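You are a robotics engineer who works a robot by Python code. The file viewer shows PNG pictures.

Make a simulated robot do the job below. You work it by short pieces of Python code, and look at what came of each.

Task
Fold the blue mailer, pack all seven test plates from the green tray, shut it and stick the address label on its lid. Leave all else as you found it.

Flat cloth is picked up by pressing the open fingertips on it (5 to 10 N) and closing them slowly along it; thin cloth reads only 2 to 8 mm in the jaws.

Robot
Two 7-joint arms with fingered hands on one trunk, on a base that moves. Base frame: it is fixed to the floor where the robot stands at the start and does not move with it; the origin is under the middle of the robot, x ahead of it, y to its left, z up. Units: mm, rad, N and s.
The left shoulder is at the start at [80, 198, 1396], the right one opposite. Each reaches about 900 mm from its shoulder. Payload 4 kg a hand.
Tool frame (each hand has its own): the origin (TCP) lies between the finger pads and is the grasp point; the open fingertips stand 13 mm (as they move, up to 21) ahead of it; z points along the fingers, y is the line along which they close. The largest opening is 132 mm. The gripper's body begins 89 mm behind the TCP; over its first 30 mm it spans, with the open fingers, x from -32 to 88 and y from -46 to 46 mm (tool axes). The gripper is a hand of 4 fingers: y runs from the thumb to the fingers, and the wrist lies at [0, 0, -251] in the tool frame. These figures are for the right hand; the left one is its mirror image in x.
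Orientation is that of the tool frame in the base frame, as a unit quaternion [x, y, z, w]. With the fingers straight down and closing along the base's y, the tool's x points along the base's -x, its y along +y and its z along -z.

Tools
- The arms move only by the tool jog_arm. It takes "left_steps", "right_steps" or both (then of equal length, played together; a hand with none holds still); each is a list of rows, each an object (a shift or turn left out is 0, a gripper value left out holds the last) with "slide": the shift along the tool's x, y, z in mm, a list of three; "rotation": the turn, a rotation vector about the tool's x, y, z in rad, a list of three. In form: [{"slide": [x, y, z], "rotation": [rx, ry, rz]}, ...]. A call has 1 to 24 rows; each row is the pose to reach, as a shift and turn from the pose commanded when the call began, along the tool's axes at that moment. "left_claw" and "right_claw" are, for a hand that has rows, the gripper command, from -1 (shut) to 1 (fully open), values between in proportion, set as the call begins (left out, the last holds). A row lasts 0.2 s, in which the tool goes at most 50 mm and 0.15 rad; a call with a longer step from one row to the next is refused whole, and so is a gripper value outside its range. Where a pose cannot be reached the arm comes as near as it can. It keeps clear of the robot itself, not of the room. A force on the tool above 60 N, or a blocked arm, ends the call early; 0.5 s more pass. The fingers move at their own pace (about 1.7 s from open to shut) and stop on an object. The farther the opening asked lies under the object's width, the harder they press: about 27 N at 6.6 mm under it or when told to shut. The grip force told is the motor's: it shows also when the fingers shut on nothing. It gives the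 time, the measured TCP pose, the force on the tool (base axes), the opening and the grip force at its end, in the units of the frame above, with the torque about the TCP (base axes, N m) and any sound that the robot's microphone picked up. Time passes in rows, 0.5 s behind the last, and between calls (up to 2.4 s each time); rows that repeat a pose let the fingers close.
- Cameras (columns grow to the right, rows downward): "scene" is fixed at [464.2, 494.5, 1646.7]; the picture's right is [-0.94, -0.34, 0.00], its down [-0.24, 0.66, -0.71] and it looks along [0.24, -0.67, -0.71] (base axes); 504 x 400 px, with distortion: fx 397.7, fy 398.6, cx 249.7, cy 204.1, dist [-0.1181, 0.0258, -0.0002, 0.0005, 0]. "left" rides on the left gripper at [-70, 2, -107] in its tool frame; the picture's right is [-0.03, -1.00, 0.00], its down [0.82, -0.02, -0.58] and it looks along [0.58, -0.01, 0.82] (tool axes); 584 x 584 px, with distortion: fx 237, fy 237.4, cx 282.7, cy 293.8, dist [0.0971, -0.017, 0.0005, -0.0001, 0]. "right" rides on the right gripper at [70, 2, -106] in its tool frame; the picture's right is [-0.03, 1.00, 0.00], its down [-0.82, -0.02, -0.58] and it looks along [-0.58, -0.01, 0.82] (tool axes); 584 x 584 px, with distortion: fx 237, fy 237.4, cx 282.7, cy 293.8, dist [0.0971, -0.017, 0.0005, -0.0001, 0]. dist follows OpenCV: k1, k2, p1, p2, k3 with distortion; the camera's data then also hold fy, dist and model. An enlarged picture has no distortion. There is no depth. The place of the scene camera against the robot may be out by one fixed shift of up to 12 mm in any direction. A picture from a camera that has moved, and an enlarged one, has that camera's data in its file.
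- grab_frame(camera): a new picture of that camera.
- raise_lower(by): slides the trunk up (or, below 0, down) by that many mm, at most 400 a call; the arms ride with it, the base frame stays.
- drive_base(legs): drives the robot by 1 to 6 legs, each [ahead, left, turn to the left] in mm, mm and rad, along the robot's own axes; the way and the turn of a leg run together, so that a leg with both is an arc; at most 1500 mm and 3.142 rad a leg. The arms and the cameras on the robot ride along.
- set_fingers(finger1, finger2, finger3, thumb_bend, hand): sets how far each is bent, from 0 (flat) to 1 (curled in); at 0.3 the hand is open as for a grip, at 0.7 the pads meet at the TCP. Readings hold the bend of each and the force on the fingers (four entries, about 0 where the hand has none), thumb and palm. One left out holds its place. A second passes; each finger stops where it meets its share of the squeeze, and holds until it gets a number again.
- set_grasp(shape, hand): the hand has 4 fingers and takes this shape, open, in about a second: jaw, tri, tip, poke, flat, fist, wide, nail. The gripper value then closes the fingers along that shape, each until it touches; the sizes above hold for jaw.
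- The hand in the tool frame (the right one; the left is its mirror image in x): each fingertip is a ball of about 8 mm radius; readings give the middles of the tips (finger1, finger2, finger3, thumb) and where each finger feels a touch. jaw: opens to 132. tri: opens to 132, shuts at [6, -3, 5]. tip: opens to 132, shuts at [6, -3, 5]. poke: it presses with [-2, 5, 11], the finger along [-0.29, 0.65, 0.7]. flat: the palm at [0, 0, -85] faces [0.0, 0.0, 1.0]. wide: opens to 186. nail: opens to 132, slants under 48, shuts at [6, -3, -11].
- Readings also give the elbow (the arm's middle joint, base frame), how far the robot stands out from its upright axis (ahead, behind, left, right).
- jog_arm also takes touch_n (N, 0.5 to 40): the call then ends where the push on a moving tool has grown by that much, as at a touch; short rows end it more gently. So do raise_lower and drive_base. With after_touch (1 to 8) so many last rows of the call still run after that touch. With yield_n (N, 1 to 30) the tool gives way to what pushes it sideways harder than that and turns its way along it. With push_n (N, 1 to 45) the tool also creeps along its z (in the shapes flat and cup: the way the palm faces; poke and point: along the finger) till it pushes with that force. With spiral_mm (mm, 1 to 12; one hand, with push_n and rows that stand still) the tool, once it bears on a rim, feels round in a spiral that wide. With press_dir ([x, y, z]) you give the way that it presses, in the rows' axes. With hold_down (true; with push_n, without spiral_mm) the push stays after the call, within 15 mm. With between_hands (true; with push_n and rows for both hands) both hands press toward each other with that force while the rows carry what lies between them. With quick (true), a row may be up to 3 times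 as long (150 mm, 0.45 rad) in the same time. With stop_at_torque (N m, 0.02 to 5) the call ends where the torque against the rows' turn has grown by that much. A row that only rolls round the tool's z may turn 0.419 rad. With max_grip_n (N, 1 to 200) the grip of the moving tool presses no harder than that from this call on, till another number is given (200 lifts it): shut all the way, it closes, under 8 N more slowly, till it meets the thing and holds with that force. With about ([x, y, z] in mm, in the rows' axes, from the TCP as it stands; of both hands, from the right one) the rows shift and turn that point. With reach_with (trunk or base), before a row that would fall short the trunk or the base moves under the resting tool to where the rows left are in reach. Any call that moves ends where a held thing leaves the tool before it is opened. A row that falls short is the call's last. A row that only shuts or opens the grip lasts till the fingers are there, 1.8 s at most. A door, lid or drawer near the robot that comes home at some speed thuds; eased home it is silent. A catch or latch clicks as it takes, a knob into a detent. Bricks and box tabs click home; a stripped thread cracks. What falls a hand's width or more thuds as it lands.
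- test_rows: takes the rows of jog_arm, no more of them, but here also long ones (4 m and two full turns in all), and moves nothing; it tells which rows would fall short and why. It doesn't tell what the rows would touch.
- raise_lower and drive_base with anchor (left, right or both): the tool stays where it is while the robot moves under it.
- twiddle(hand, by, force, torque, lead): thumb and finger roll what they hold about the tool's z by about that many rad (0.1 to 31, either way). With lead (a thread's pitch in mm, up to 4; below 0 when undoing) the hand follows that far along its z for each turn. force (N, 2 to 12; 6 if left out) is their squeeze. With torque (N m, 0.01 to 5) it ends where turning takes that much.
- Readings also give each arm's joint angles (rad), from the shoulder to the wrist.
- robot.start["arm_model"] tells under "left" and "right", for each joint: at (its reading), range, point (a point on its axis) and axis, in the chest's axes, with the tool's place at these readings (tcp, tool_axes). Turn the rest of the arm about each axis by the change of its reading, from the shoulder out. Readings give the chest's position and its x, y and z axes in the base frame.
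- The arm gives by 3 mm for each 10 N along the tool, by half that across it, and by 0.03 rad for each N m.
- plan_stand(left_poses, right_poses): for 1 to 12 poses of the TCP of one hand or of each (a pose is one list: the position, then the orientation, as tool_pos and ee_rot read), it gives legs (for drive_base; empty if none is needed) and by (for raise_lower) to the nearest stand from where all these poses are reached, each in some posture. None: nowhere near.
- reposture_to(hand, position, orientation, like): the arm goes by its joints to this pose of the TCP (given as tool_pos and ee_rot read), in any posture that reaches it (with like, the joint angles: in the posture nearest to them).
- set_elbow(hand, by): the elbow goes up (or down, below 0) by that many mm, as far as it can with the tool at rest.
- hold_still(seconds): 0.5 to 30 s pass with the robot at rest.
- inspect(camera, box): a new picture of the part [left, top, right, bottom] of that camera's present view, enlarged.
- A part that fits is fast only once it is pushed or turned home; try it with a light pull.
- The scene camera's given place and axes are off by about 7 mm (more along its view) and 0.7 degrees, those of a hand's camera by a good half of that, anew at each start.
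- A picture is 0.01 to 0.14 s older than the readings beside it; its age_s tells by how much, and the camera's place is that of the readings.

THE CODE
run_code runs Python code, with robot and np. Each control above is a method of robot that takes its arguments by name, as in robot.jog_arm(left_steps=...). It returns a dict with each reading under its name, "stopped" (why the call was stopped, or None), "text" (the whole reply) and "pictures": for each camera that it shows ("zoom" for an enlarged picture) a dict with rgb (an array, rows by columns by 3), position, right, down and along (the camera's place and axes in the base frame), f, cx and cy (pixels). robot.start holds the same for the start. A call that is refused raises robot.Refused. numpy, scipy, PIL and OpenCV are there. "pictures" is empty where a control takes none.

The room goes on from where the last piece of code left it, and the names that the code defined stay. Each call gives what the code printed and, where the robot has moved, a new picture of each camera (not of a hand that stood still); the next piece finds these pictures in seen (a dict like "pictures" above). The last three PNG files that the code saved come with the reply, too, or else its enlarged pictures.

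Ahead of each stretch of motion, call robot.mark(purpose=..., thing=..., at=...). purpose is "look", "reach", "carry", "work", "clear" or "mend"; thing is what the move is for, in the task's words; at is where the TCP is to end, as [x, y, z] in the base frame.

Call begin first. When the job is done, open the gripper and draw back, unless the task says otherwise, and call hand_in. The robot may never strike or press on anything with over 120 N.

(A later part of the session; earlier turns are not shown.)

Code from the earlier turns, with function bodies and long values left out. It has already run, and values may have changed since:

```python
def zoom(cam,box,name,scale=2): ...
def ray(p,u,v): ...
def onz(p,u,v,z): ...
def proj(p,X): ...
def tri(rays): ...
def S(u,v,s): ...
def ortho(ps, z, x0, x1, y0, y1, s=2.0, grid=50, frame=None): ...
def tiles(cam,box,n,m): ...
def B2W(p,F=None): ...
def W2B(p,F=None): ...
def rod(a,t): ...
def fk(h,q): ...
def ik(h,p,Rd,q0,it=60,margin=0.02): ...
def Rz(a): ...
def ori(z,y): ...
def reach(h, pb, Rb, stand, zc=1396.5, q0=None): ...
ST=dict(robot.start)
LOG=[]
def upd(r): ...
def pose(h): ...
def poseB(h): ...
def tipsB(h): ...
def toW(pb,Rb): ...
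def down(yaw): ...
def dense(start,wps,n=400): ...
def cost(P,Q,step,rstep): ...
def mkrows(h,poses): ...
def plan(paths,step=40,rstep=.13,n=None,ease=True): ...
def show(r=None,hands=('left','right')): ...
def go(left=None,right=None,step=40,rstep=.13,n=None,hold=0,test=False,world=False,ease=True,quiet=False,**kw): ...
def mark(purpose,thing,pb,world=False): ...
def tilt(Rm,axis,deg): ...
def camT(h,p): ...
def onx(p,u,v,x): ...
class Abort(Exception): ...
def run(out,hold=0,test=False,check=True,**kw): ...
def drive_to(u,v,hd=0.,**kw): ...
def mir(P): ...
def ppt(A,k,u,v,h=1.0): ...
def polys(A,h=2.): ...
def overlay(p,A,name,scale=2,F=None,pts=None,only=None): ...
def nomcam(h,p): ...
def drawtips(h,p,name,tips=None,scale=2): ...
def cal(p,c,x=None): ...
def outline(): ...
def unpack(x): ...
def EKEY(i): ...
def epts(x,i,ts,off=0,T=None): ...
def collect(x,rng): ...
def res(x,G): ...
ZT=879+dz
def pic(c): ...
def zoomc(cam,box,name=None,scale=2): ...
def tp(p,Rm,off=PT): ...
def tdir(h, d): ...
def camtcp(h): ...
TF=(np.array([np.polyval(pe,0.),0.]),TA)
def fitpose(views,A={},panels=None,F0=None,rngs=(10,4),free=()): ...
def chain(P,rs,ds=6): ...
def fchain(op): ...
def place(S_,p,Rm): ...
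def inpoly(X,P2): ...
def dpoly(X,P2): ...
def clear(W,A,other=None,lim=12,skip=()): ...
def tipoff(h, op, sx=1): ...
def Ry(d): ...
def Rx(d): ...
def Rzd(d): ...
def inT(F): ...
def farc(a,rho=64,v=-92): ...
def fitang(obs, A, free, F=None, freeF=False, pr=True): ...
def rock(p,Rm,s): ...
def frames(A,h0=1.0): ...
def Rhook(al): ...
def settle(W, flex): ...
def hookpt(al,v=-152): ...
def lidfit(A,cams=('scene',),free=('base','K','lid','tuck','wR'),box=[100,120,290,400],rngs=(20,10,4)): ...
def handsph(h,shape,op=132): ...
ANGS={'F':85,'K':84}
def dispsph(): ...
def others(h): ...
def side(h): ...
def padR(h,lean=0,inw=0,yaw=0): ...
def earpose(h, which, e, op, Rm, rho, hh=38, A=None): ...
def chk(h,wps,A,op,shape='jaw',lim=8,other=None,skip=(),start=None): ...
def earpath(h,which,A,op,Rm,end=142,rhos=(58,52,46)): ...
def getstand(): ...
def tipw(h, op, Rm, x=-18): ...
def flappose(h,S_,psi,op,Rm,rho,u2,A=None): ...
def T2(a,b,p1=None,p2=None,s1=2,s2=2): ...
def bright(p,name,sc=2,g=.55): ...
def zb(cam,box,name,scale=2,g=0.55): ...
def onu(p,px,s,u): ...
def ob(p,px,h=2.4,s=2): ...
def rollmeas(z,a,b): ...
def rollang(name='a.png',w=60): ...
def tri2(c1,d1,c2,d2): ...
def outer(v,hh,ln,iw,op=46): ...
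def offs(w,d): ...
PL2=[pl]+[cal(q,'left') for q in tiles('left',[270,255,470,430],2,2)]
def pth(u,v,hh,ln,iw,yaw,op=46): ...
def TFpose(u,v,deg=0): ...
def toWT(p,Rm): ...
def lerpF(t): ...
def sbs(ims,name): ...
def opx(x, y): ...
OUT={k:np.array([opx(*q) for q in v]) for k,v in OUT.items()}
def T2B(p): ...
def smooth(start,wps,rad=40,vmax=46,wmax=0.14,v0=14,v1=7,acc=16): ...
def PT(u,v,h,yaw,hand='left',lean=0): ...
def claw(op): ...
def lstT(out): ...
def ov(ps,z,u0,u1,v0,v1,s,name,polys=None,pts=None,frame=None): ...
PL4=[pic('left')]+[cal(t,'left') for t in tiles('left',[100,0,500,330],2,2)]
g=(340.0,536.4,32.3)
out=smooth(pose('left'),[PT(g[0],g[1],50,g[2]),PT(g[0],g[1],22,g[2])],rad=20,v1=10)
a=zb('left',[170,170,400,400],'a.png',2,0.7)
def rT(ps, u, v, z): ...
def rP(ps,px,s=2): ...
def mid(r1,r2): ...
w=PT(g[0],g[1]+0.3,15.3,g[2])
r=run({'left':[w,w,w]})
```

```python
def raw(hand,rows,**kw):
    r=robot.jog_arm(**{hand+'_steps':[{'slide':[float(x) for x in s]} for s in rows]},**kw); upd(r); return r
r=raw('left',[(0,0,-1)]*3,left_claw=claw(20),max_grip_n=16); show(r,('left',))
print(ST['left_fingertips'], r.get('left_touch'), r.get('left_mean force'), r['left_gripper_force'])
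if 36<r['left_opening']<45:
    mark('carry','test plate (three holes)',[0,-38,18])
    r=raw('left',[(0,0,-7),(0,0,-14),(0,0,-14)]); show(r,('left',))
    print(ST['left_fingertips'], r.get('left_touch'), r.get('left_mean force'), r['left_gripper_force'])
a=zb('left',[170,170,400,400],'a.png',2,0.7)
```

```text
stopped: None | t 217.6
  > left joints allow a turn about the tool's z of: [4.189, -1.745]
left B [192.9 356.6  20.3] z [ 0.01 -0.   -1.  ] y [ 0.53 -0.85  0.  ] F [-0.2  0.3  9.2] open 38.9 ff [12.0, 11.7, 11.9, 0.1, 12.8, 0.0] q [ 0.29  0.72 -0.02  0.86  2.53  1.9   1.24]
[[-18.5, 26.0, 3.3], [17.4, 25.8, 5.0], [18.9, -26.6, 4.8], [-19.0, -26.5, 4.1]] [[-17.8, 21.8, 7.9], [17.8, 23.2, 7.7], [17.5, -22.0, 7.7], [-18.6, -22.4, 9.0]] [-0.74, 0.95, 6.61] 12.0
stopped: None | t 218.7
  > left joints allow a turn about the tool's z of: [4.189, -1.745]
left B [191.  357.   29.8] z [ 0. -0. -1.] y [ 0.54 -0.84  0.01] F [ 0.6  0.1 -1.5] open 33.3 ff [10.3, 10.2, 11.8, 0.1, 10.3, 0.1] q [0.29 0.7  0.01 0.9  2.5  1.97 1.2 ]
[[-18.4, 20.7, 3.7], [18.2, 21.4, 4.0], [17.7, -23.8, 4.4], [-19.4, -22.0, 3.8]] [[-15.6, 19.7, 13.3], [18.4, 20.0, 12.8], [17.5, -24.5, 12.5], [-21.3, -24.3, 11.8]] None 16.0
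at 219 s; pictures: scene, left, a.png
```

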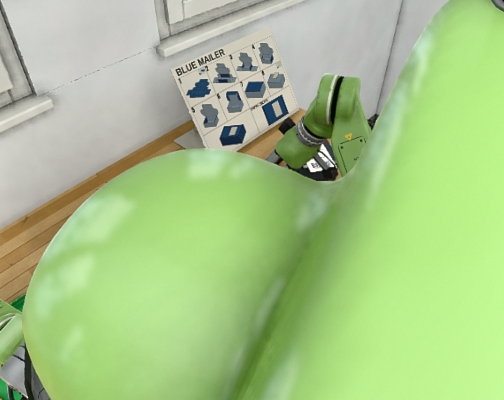

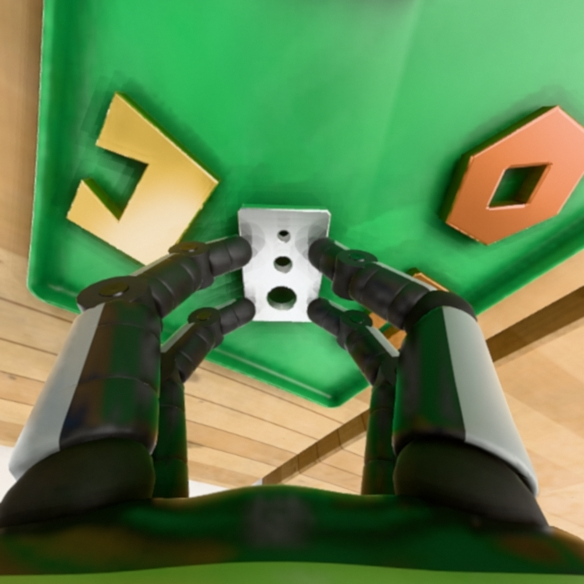

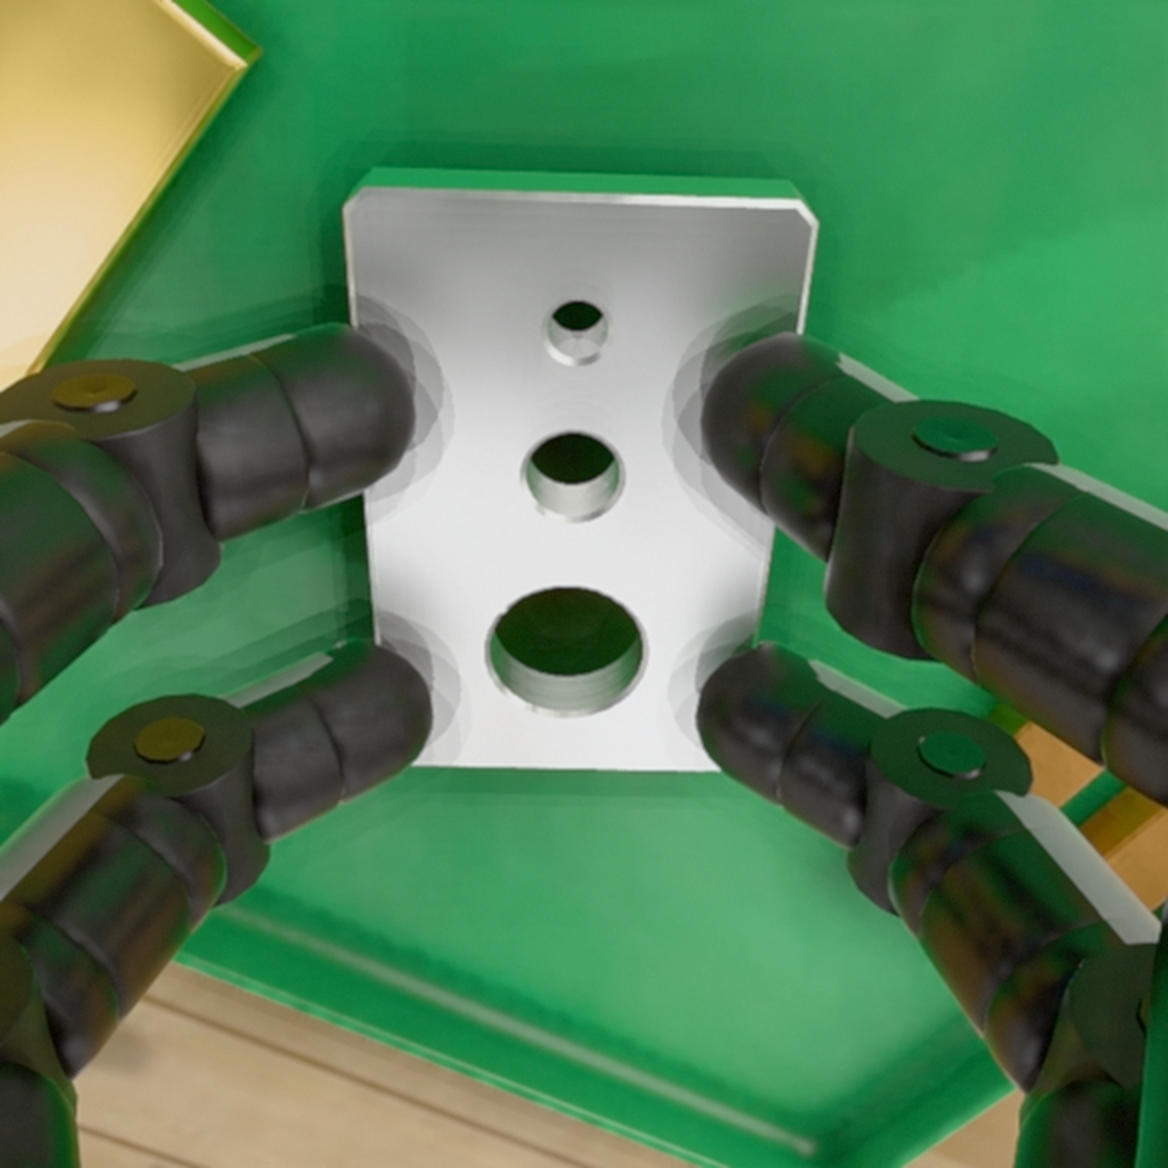

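```python
a_old=a
r=robot.grab_frame(camera='left'); upd(r)
print(r['time'], r.get('left_opening'), r.get('left_fingertips'), r.get('left_touch'), r.get('left_finger forces'))
a=zb('left',[230,210,340,330],'a.png',2,0.7)
pw,Rw=pose('left')
def inTool(ps,px,z,s=2,hand='left'):
    pw,Rw=pose(hand); c_,d=rP(ps,px,s); c_=Rw.T@(c_-pw); d=Rw.T@d; return c_+d*(z-c_[2])/d[2]
for z in (10,11,12,13):
    A_=inTool(a_old,(578,333),z); B_=inTool(a_old,(567,650),z); print(z,np.round(A_,1),np.round(B_,1),np.linalg.norm(A_-B_), np.linalg.norm(inTool(a_old,(344,208),z)-inTool(a_old,(819,224),z)))
print(np.hypot(355.2-322.3,546.3-525.5))
```

```text
Traceback (most recent call last):
  File "code154", line 3, in <module>
    print(r['time'], r.get('left_opening'), r.get('left_fingertips'), r.get('left_touch'), r.get('left_finger forces'))
          ~^^^^^^^^
KeyError: 'time'
at 219 s; pictures: none, as the robot has not moved
```

```python
a=zb('left',[170,170,400,400],'a.png',2,0.7)
def inTool(ps,px,z,s=2,hand='left'):
    pw,Rw=pose(hand); c_,d=rP(ps,px,s); c_=Rw.T@(c_-pw); d=Rw.T@d; return c_+d*(z-c_[2])/d[2]
for z in (8,10,11,12,13):
    A_=inTool(a_old,(578,333),z); B_=inTool(a_old,(567,650),z); print(z,np.round(A_,1),np.round(B_,1),np.linalg.norm(A_-B_), np.linalg.norm(inTool(a_old,(344,208),z)-inTool(a_old,(819,224),z)))
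print(np.hypot(355.2-322.3,546.3-525.5))
print([ (round(e['time'],1)) for e in LOG[-6:] if 'time' in e])
```

```text
8 [-24.4  -2.8   8. ] [12.7 -2.7  8. ] 37.15276778604028 42.50509207127779
10 [-23.6  -2.8  10. ] [14.2 -2.8 10. ] 37.82209694791382 43.27084653176016
11 [-23.2  -2.8  11. ] [14.9 -2.8 11. ] 38.156761528850595 43.65372376200134
12 [-22.9  -2.8  12. ] [15.6 -2.8 12. ] 38.49142610978736 44.036600992242526
13 [-22.5  -2.9  13. ] [16.4 -2.8 13. ] 38.826090690724136 44.41947822248371
38.92364320050214
[214.7, 215.9, 216.6, 217.6, 218.7]
at 219 s; pictures: a.png
```

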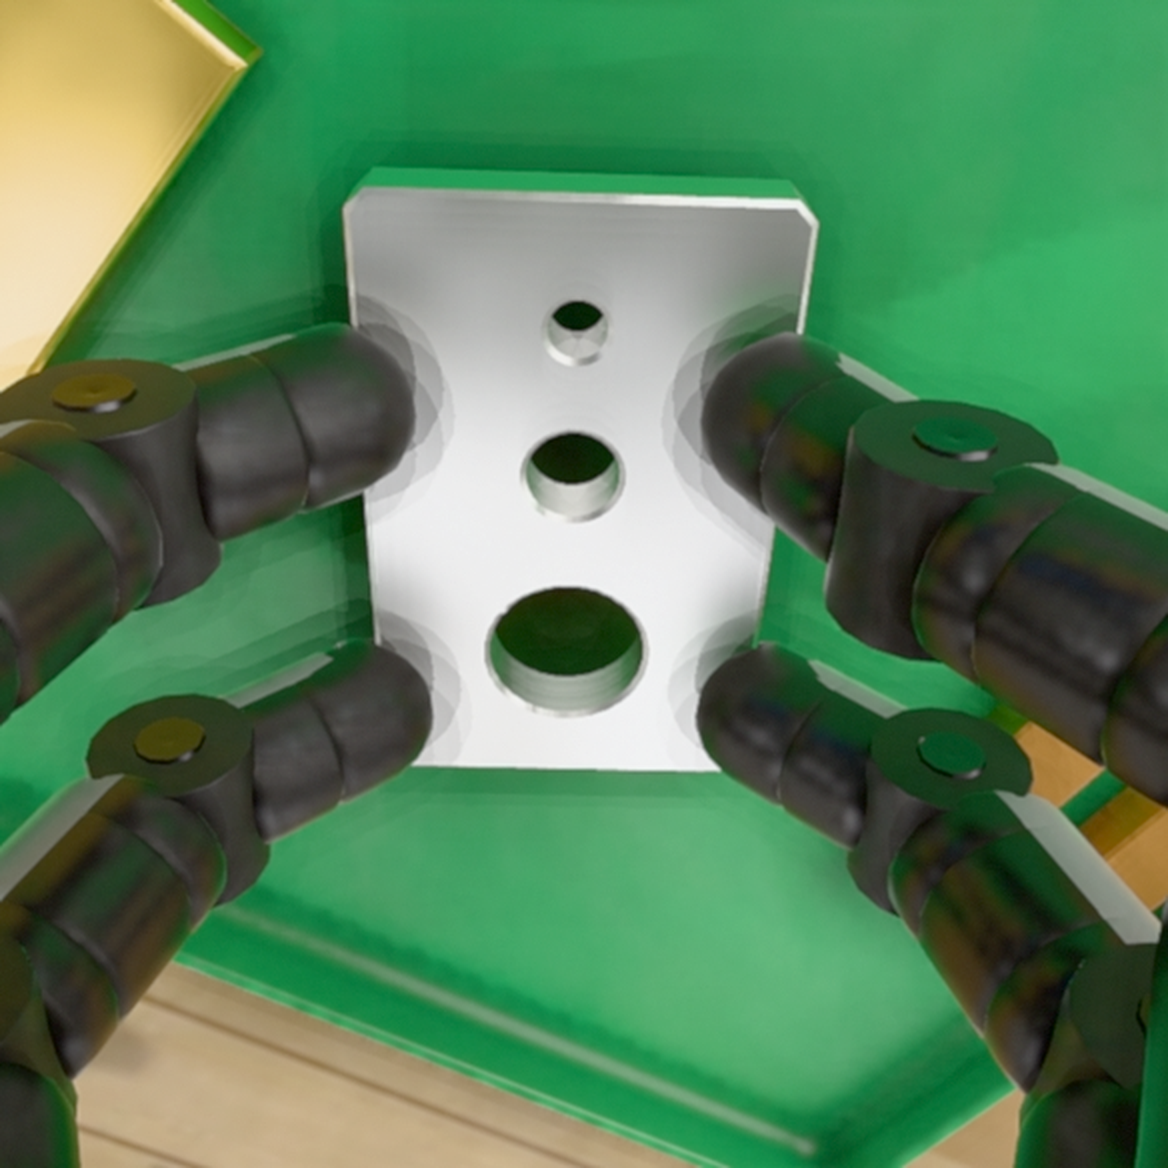

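```python
mark('mend','test plate (three holes)',T2B([g[0],g[1],50]))
r=raw('left',[(0,0,5),(0,0,8.5)]); show(r,('left',))
r=raw('left',[(0,0,0),(0,0,0),(0,0,-10),(0,0,-26)],left_claw=claw(60),max_grip_n=200); show(r,('left',))
r=robot.set_grasp(shape='nail',hand='left'); upd(r); show(r,('left',))
print(ST['left_fingertips'],ST['left_bend'])
bright(pic('left'),'l.png')
```

```text
stopped: None | t 219.3
  > left joints allow a turn about the tool's z of: [4.189, -1.745]
left B [191.6 356.3  21.9] z [ 0. -0. -1.] y [ 0.54 -0.84  0.  ] F [0.8 0.6 2.3] open 33.7 ff [11.8, 10.6, 12.8, 0.0, 12.1, 0.0] q [ 0.29  0.71 -0.    0.88  2.52  1.93  1.22]
stopped: None | t 221.2
  > left joints allow a turn about the tool's z of: [4.189, -1.745]
left B [189.7 358.2  47.4] z [ 0. -0. -1.] y [ 0.54 -0.84  0.01] F [-0.3  0.1 -0.1] open 60.5 ff [0.0, 0.1, 0.0, 0.0, 0.1, 0.0] q [0.3  0.68 0.05 0.94 2.46 2.04 1.16]
stopped: None | t 222.1
left B [190.2 358.1  47.6] z [ 0. -0. -1.] y [ 0.54 -0.84  0.  ] F [-0.5  0.9  0. ] open 124.4 ff [0.0, 0.1, 0.0, 0.1, 0.0, 0.0] q [0.29 0.68 0.05 0.93 2.46 2.04 1.16]
[[-18.2, 73.6, 4.9], [18.0, 72.9, 5.3], [17.5, -73.7, 5.2], [-19.0, -73.2, 6.8]] [0.31, 0.3, 0.31, 0.32]
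at 222 s; pictures: scene, left, l.png
```

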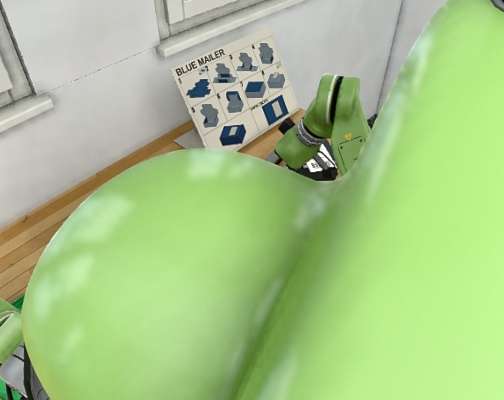

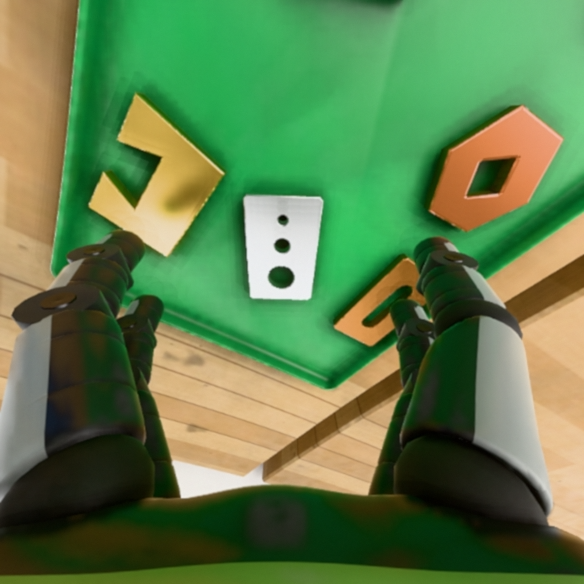

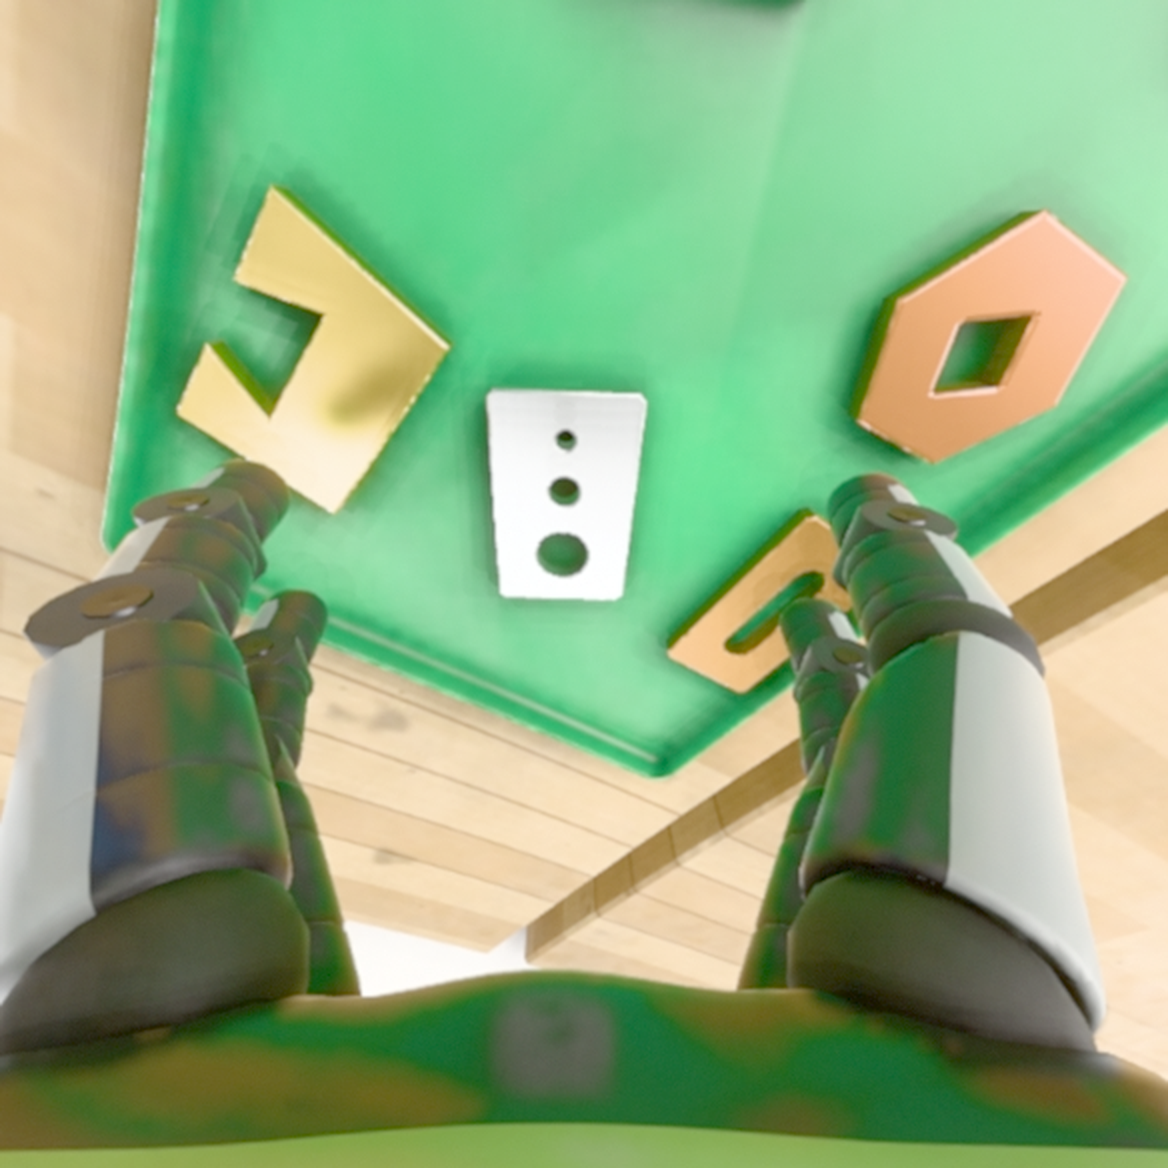

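```python
def clawn(op): return float(np.clip(2*op/132-1,-1,1))
mark('reach','test plate (three holes)',T2B([g[0],g[1],16]))
r=raw('left',[(0,0,0)],left_claw=clawn(48)); show(r,('left',))
print(ST['left_fingertips'],ST['left_bend'])
bright(pic('left'),'l.png')
```

```text
stopped: None | t 224.5
  > left joints allow a turn about the tool's z of: [4.189, -1.745]
left B [190.2 358.1  47.7] z [ 0. -0. -1.] y [ 0.54 -0.84  0.01] F [-0.1 -0.3 -0.4] open 47.8 ff [0.1, 0.0, 0.2, 0.0, 0.1, 0.1] q [0.29 0.68 0.05 0.93 2.46 2.04 1.16]
[[-18.4, 31.4, -11.6], [17.6, 30.8, -11.5], [17.9, -29.5, -10.8], [-19.0, -32.1, -9.0]] [0.6, 0.6, 0.6, 0.44]
at 225 s; pictures: scene, left, l.png
```

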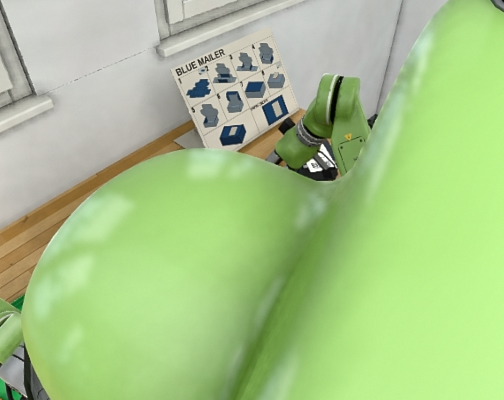

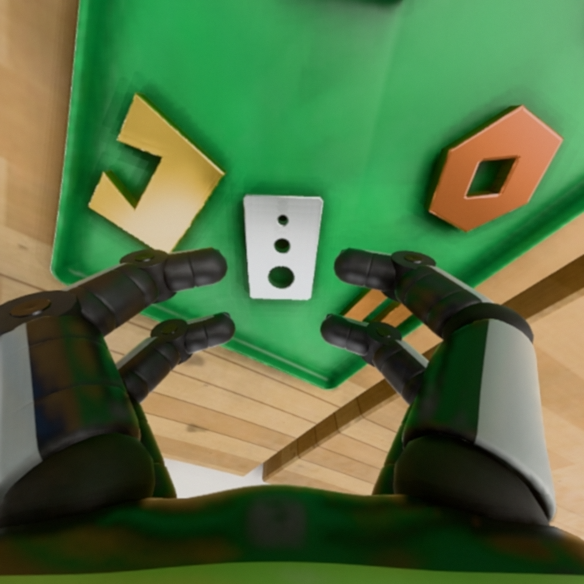

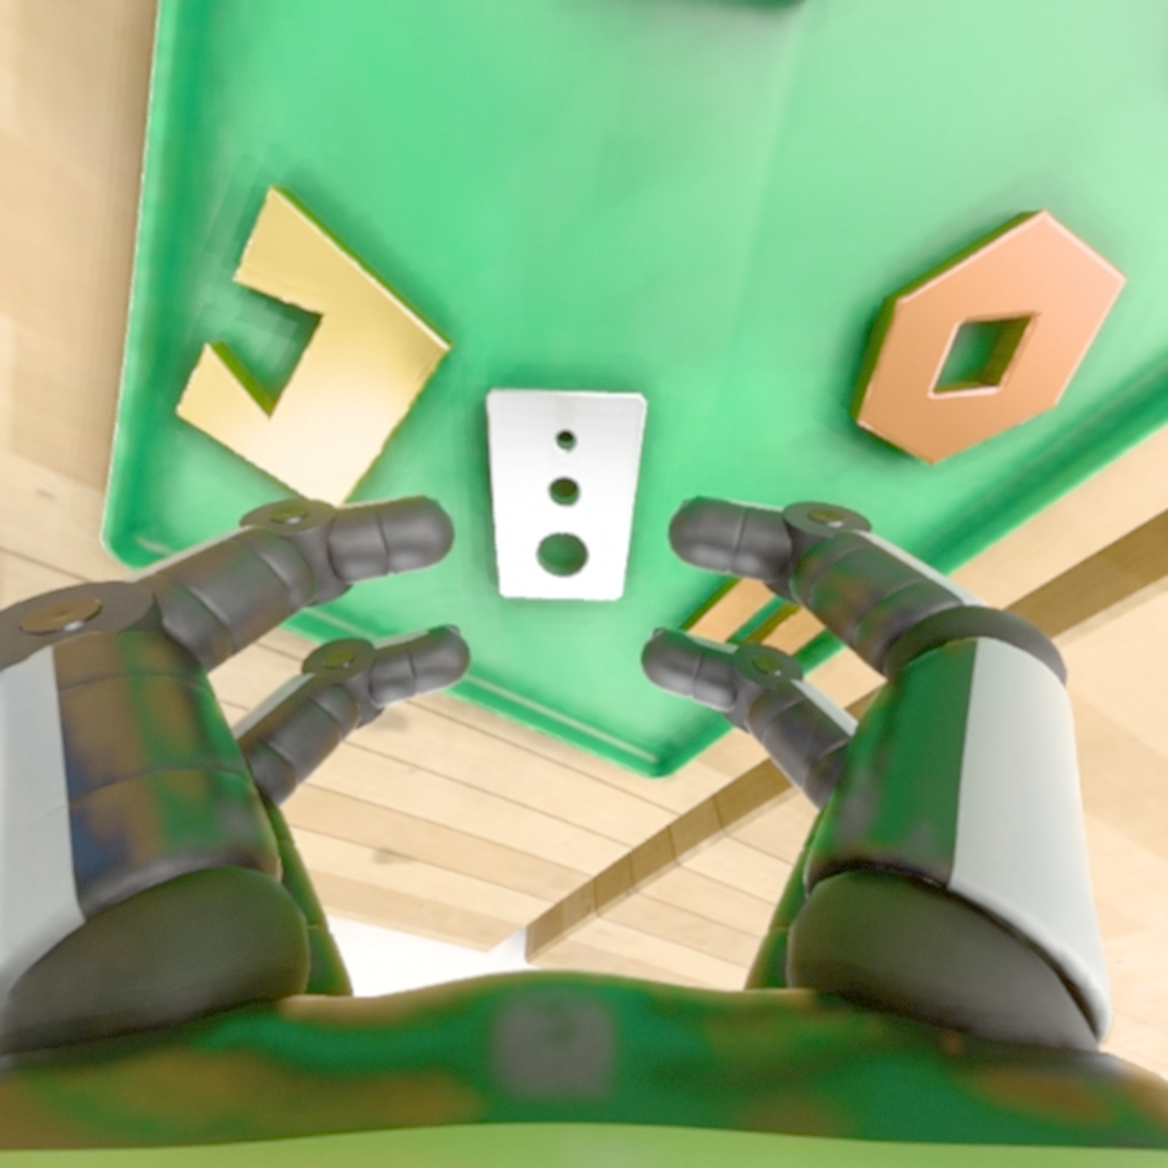

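```python
pl=pic('left')
def inToolX(ps,px,x,s=2,hand='left'):
    pw,Rw=pose(hand); c_=np.array(ps['position']); d=np.array(ray(ps,*S(px[0],px[1],s))[1] if isinstance(ray(ps,10,10),tuple) else ray(ps,*S(px[0],px[1],s)))
    c_=Rw.T@(c_-pw); d=Rw.T@d; return c_+d*(x-c_[0])/d[0]
for nm,px,x in [('dip nearL',(290,515),-26.5),('pip nearL',(60,612),-29),('dip nearR',(826,516),-26.5),('dip farL',(335,658),9.5),('dip farR',(768,662),9.5),('tip nearL',(422,533),-18),('tip farL',(445,652),18),('tip farR',(664,655),18),('tip nearR',(702,534),-18),('nail farL',(452,626),14),('nail farR',(658,629),14)]:
    print(nm,np.round(inToolX(pl,px,x),1))
a=zb('left',[150,235,250,355],'a.png',2,0.5)
PL5=[pl]+[cal(t,'left') for t in tiles('left',[70,80,420,340],2,1)]
ov(PL5[1:],ZT+10.4,280,410,420,620,5,'o.png',OUT)
```

```text
dip nearL [-26.5  48.4 -21.9]
pip nearL [-29.   58.5 -53.1]
dip nearR [-26.5 -50.2 -16.7]
dip farL [  9.5  50.1 -20.6]
dip farR [  9.5 -48.4 -19.1]
tip nearL [-18.   29.3 -11.5]
tip farL [18.  29.3 -9.1]
tip farR [ 18.  -27.6  -8.6]
tip nearR [-18.  -30.4  -8.9]
nail farL [14.  28.2 -3.5]
nail farR [ 14.  -26.4  -2.9]
at 225 s; pictures: a.png, o.png
```

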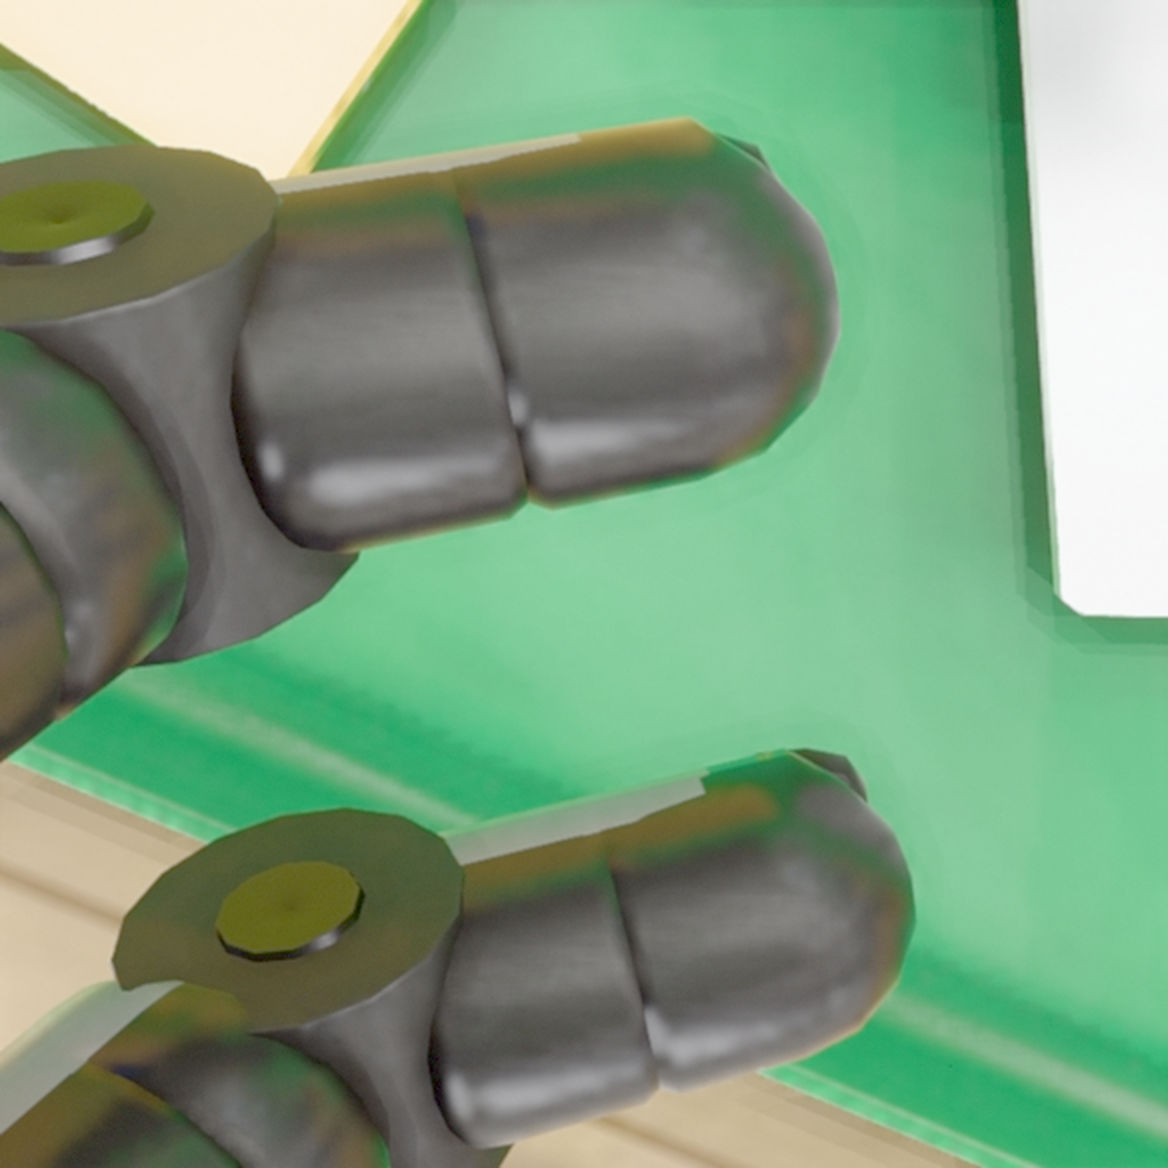

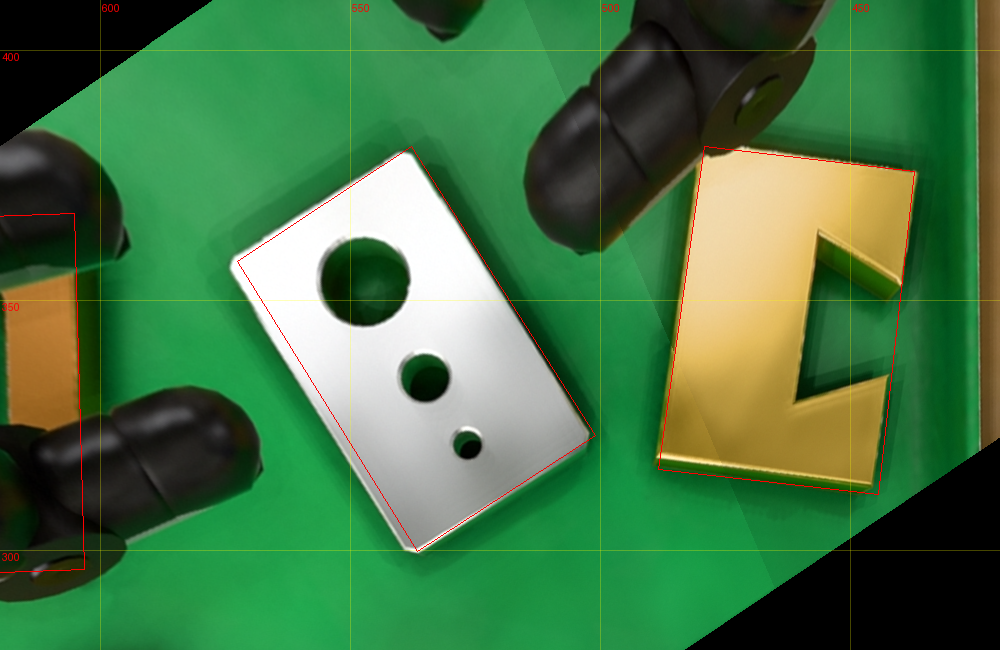

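```python
g=(339.5,537.5,32.6)
w0=pose('left')
out=smooth(w0,[PT(g[0],g[1],25,g[2]),PT(g[0],g[1],3.5,g[2])],rad=10,v1=5)
r=run({'left':out}); show(r,('left',)); print(np.round(W2B(pose('left')[0],TF),1))
r=raw('left',[(0,0,0)]*3,push_n=3); show(r,('left',))
print(np.round(W2B(pose('left')[0],TF),1), ST['left_fingertips'], r.get('left_touch'), r.get('left_mean force'))
a=zb('left',[170,170,400,400],'a.png',2,0.7)
```

```text
stopped: None | t 225.8
  > left joints allow a turn about the tool's z of: [4.363, -1.745]
left B [189.3 356.8   1.9] z [-0. -0. -1.] y [ 0.54 -0.84 -0.  ] F [-0.2 -0.1  0.3] open 48.4 ff [0.4, 0.1, 0.1, 0.1, 0.1, 0.1] q [ 0.29  0.75 -0.04  0.8   2.56  1.83  1.27]
[339.3 536.8   1.9]
stopped: None | t 226.6
  > left joints allow a turn about the tool's z of: [4.363, -1.571]
left B [189.3 357.1   1.6] z [-0.  0. -1.] y [ 0.54 -0.84 -0.  ] F [-0.7 -1.1  3.1] open 48.7 ff [1.4, 0.9, 1.1, 0.0, 0.0, 0.0] q [ 0.29  0.75 -0.05  0.8   2.57  1.82  1.28]
[339.3 537.1   1.6] [[-17.9, 32.1, -10.9], [17.9, 31.7, -11.4], [18.1, -32.3, -11.1], [-18.7, -32.1, -10.7]] [[-18.4, 28.0, -2.5], [19.3, 28.2, -3.3], [19.3, -28.2, -1.7], None] [-0.45, -0.03, 1.86]
at 227 s; pictures: scene, left, a.png
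```

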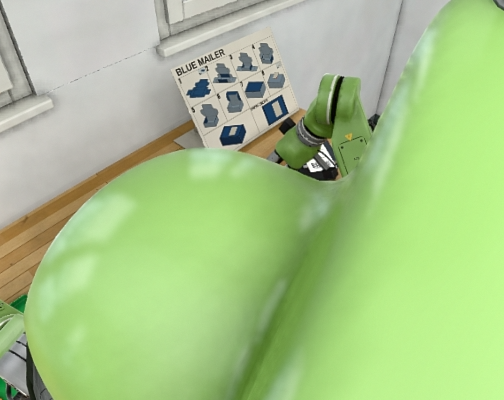

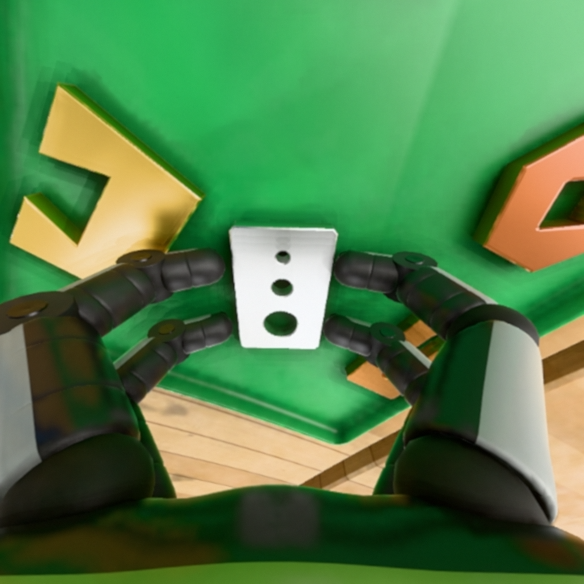

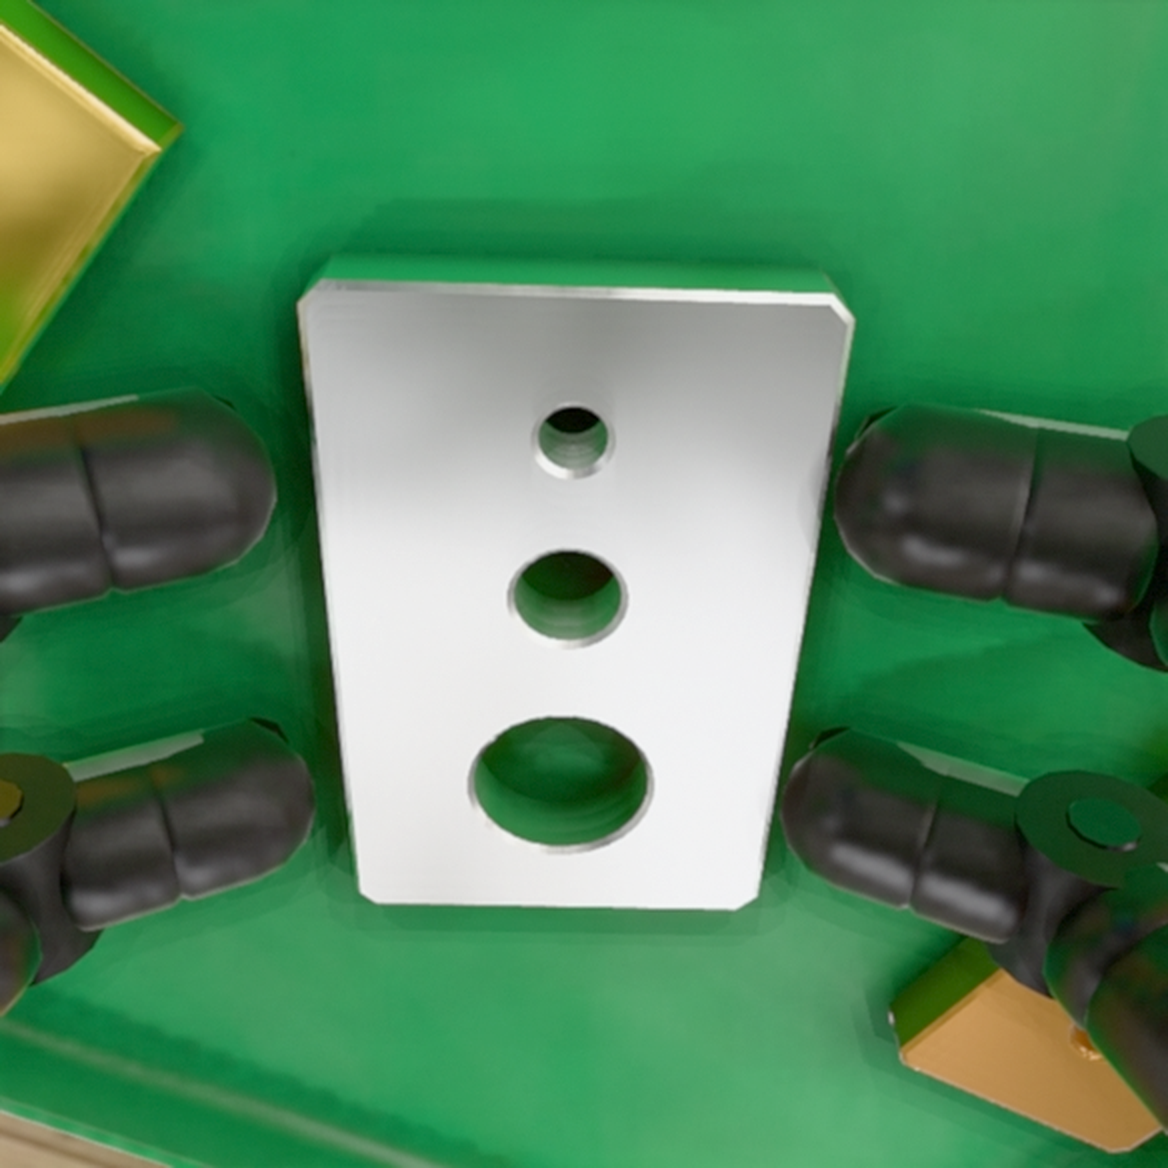

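```python
r=raw('left',[(0,0,0)]*4,left_claw=-1,max_grip_n=5,push_n=3); show(r,('left',))
print(ST['left_fingertips'], r.get('left_touch'), r.get('left_mean force'), r['left_gripper_force'])
if 34<r['left_opening']<46 and max(r['left_finger forces'])>2:
    mark('carry','test plate (three holes)',[0,-38,2])
    r=raw('left',[(0,0,-8),(0,0,-16)]); show(r,('left',))
    print(ST['left_fingertips'], r.get('left_touch'), r.get('left_mean force'), r['left_gripper_force'])
a=zb('left',[170,170,400,400],'a.png',2,0.7)
```

```text
stopped: None | t 227.8
  > left joints allow a turn about the tool's z of: [4.363, -1.571]
left B [190.7 356.7   1. ] z [-0.  0. -1.] y [ 0.53 -0.85 -0.  ] F [ 0.2 -0.5  3.1] open 40.6 ff [4.3, 5.2, 4.3, 0.0, 4.2, 0.0] q [ 0.29  0.75 -0.05  0.8   2.57  1.82  1.28]
[[-17.6, 27.9, -11.2], [18.2, 28.2, -10.8], [18.1, -28.2, -11.0], [-19.7, -27.9, -11.5]] [[-18.2, 22.7, -9.7], [19.8, 21.7, -9.4], [18.7, -22.1, -9.0], [-18.4, -21.7, -9.6]] [0.26, 0.62, 2.24] 5.3
stopped: None | t 228.7
  > left joints allow a turn about the tool's z of: [4.189, -1.745]
left B [190.1 354.6  14.9] z [-0.01  0.   -1.  ] y [ 0.54 -0.84 -0.  ] F [-0.6 -0.3 -2.2] open 40.3 ff [3.6, 3.4, 3.3, 0.0, 3.7, 0.1] q [ 0.29  0.72 -0.01  0.86  2.53  1.9   1.24]
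[[-17.6, 27.9, -11.2], [18.2, 28.2, -10.8], [18.1, -28.2, -11.0], [-19.7, -27.9, -11.5]] [[-17.9, 20.9, -9.6], [17.7, 22.2, -10.4], [17.7, -22.0, -9.8], [-19.5, -22.5, -9.8]] None 4.4
at 229 s; pictures: scene, left, a.png
```

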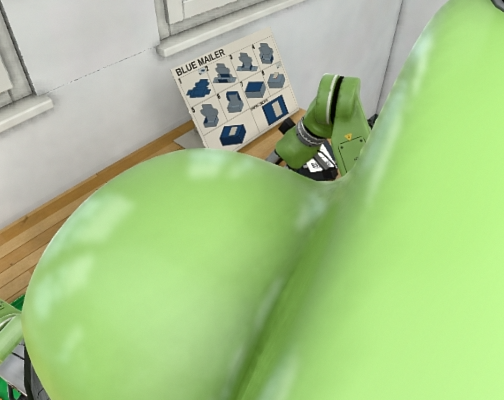

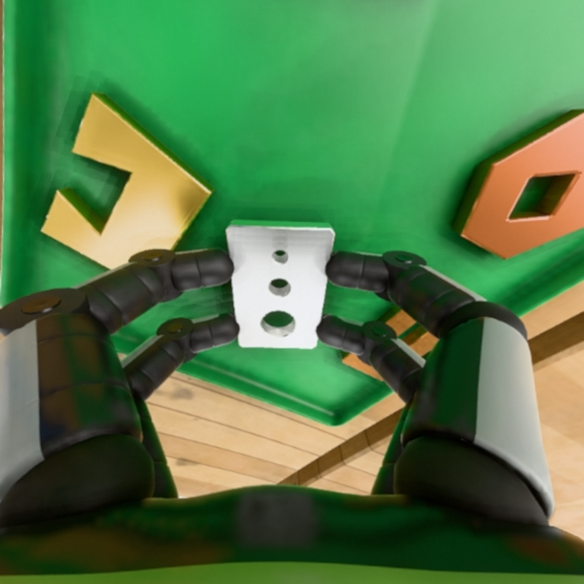

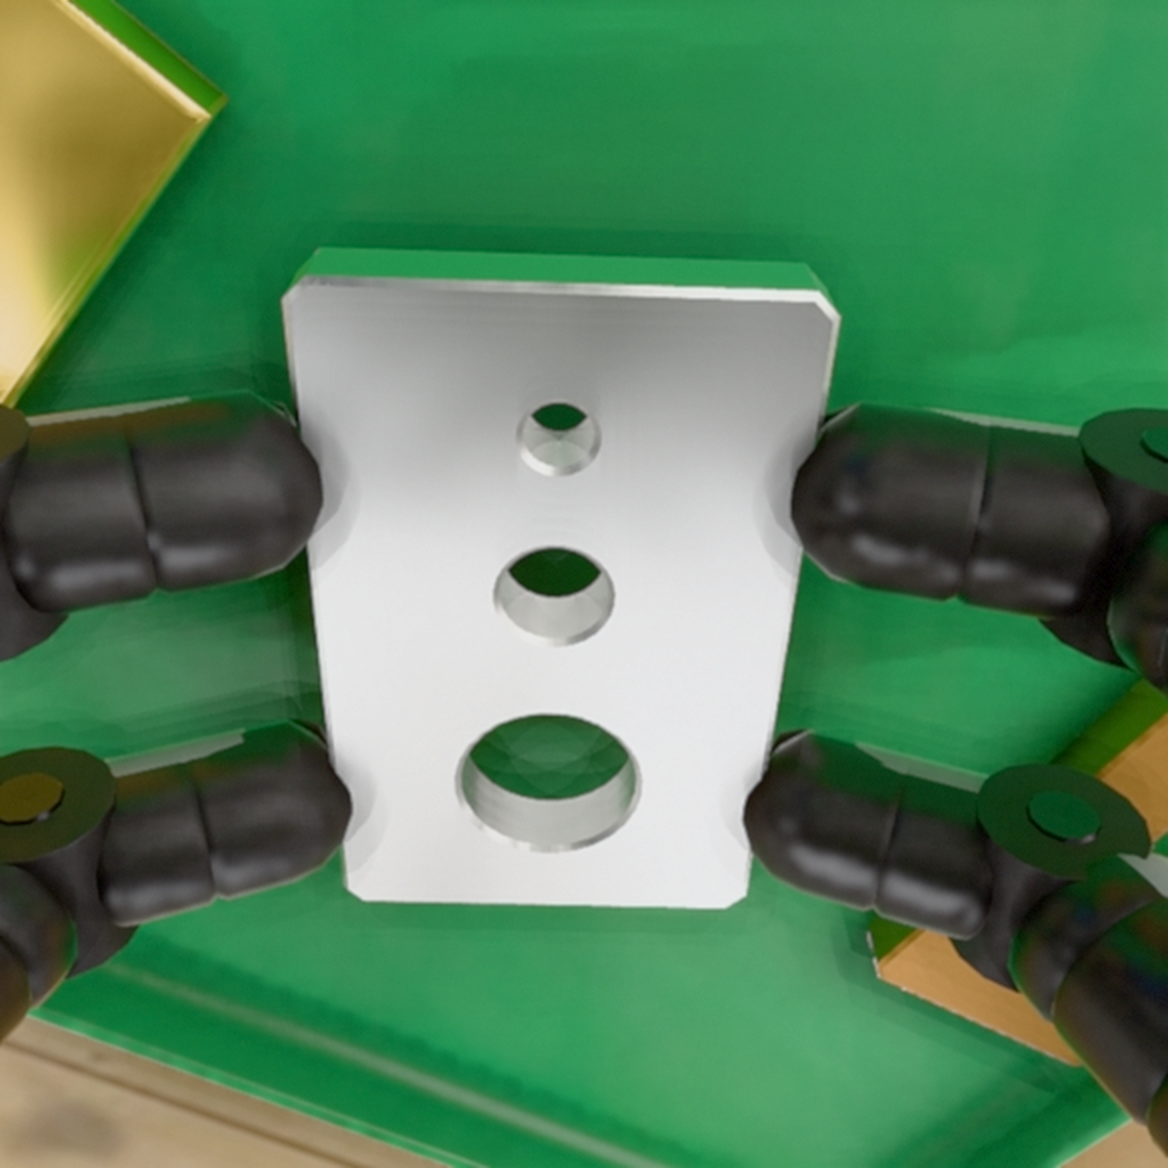

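```python
wps=[PT(335,533,60,32),PT(160,470,100,10),PT(146,300,108,0),PT(146,147,100,0)]
out=smooth(pose('left'),wps,rad=[30,110,80],v0=12,v1=12)
lstT(out)
mark('carry','test plate (three holes)',[-4,-34,0])
r=run({'left':out}); show(r,('left',)); print(r.get('left_touch'))
PB=[pic('left')]; bright(PB[0],'l.png')
overlay(PB[0],ANGS,'ov.png',2)
```

```text
15 [(339, 534, 28), (329, 531, 54), (296, 519, 69), (255, 504, 78), (215, 486, 88), (181, 458, 96), (160, 420, 101), (152, 376, 104), (149, 331, 106), (147, 287, 106), (146, 243, 105), (146, 205, 103), (146, 177, 102), (146, 157, 101), (146, 147, 100)]
stopped: stopped in row 9 (left hand): the held thing left the tool; the commanded pose is now the measured one | t 230.7
  > left joints allow a turn about the tool's z of: [3.84, -2.618]
  > stopped in row 9 (left hand): the held thing left the tool; the commanded pose is now the measured one
left B [  9.5 244.  102.2] z [ 0.01  0.01 -1.  ] y [ 0.13 -0.99 -0.01] F [-0.1 -0.5 -0.2] open 25.6 ff [0.0, 0.0, 0.0, 0.0, 0.0, 0.0] q [ 0.12 -0.26  0.72  1.61  1.87  2.82  0.31]
None
at 232 s; pictures: scene, left, l.png, ov.png
```

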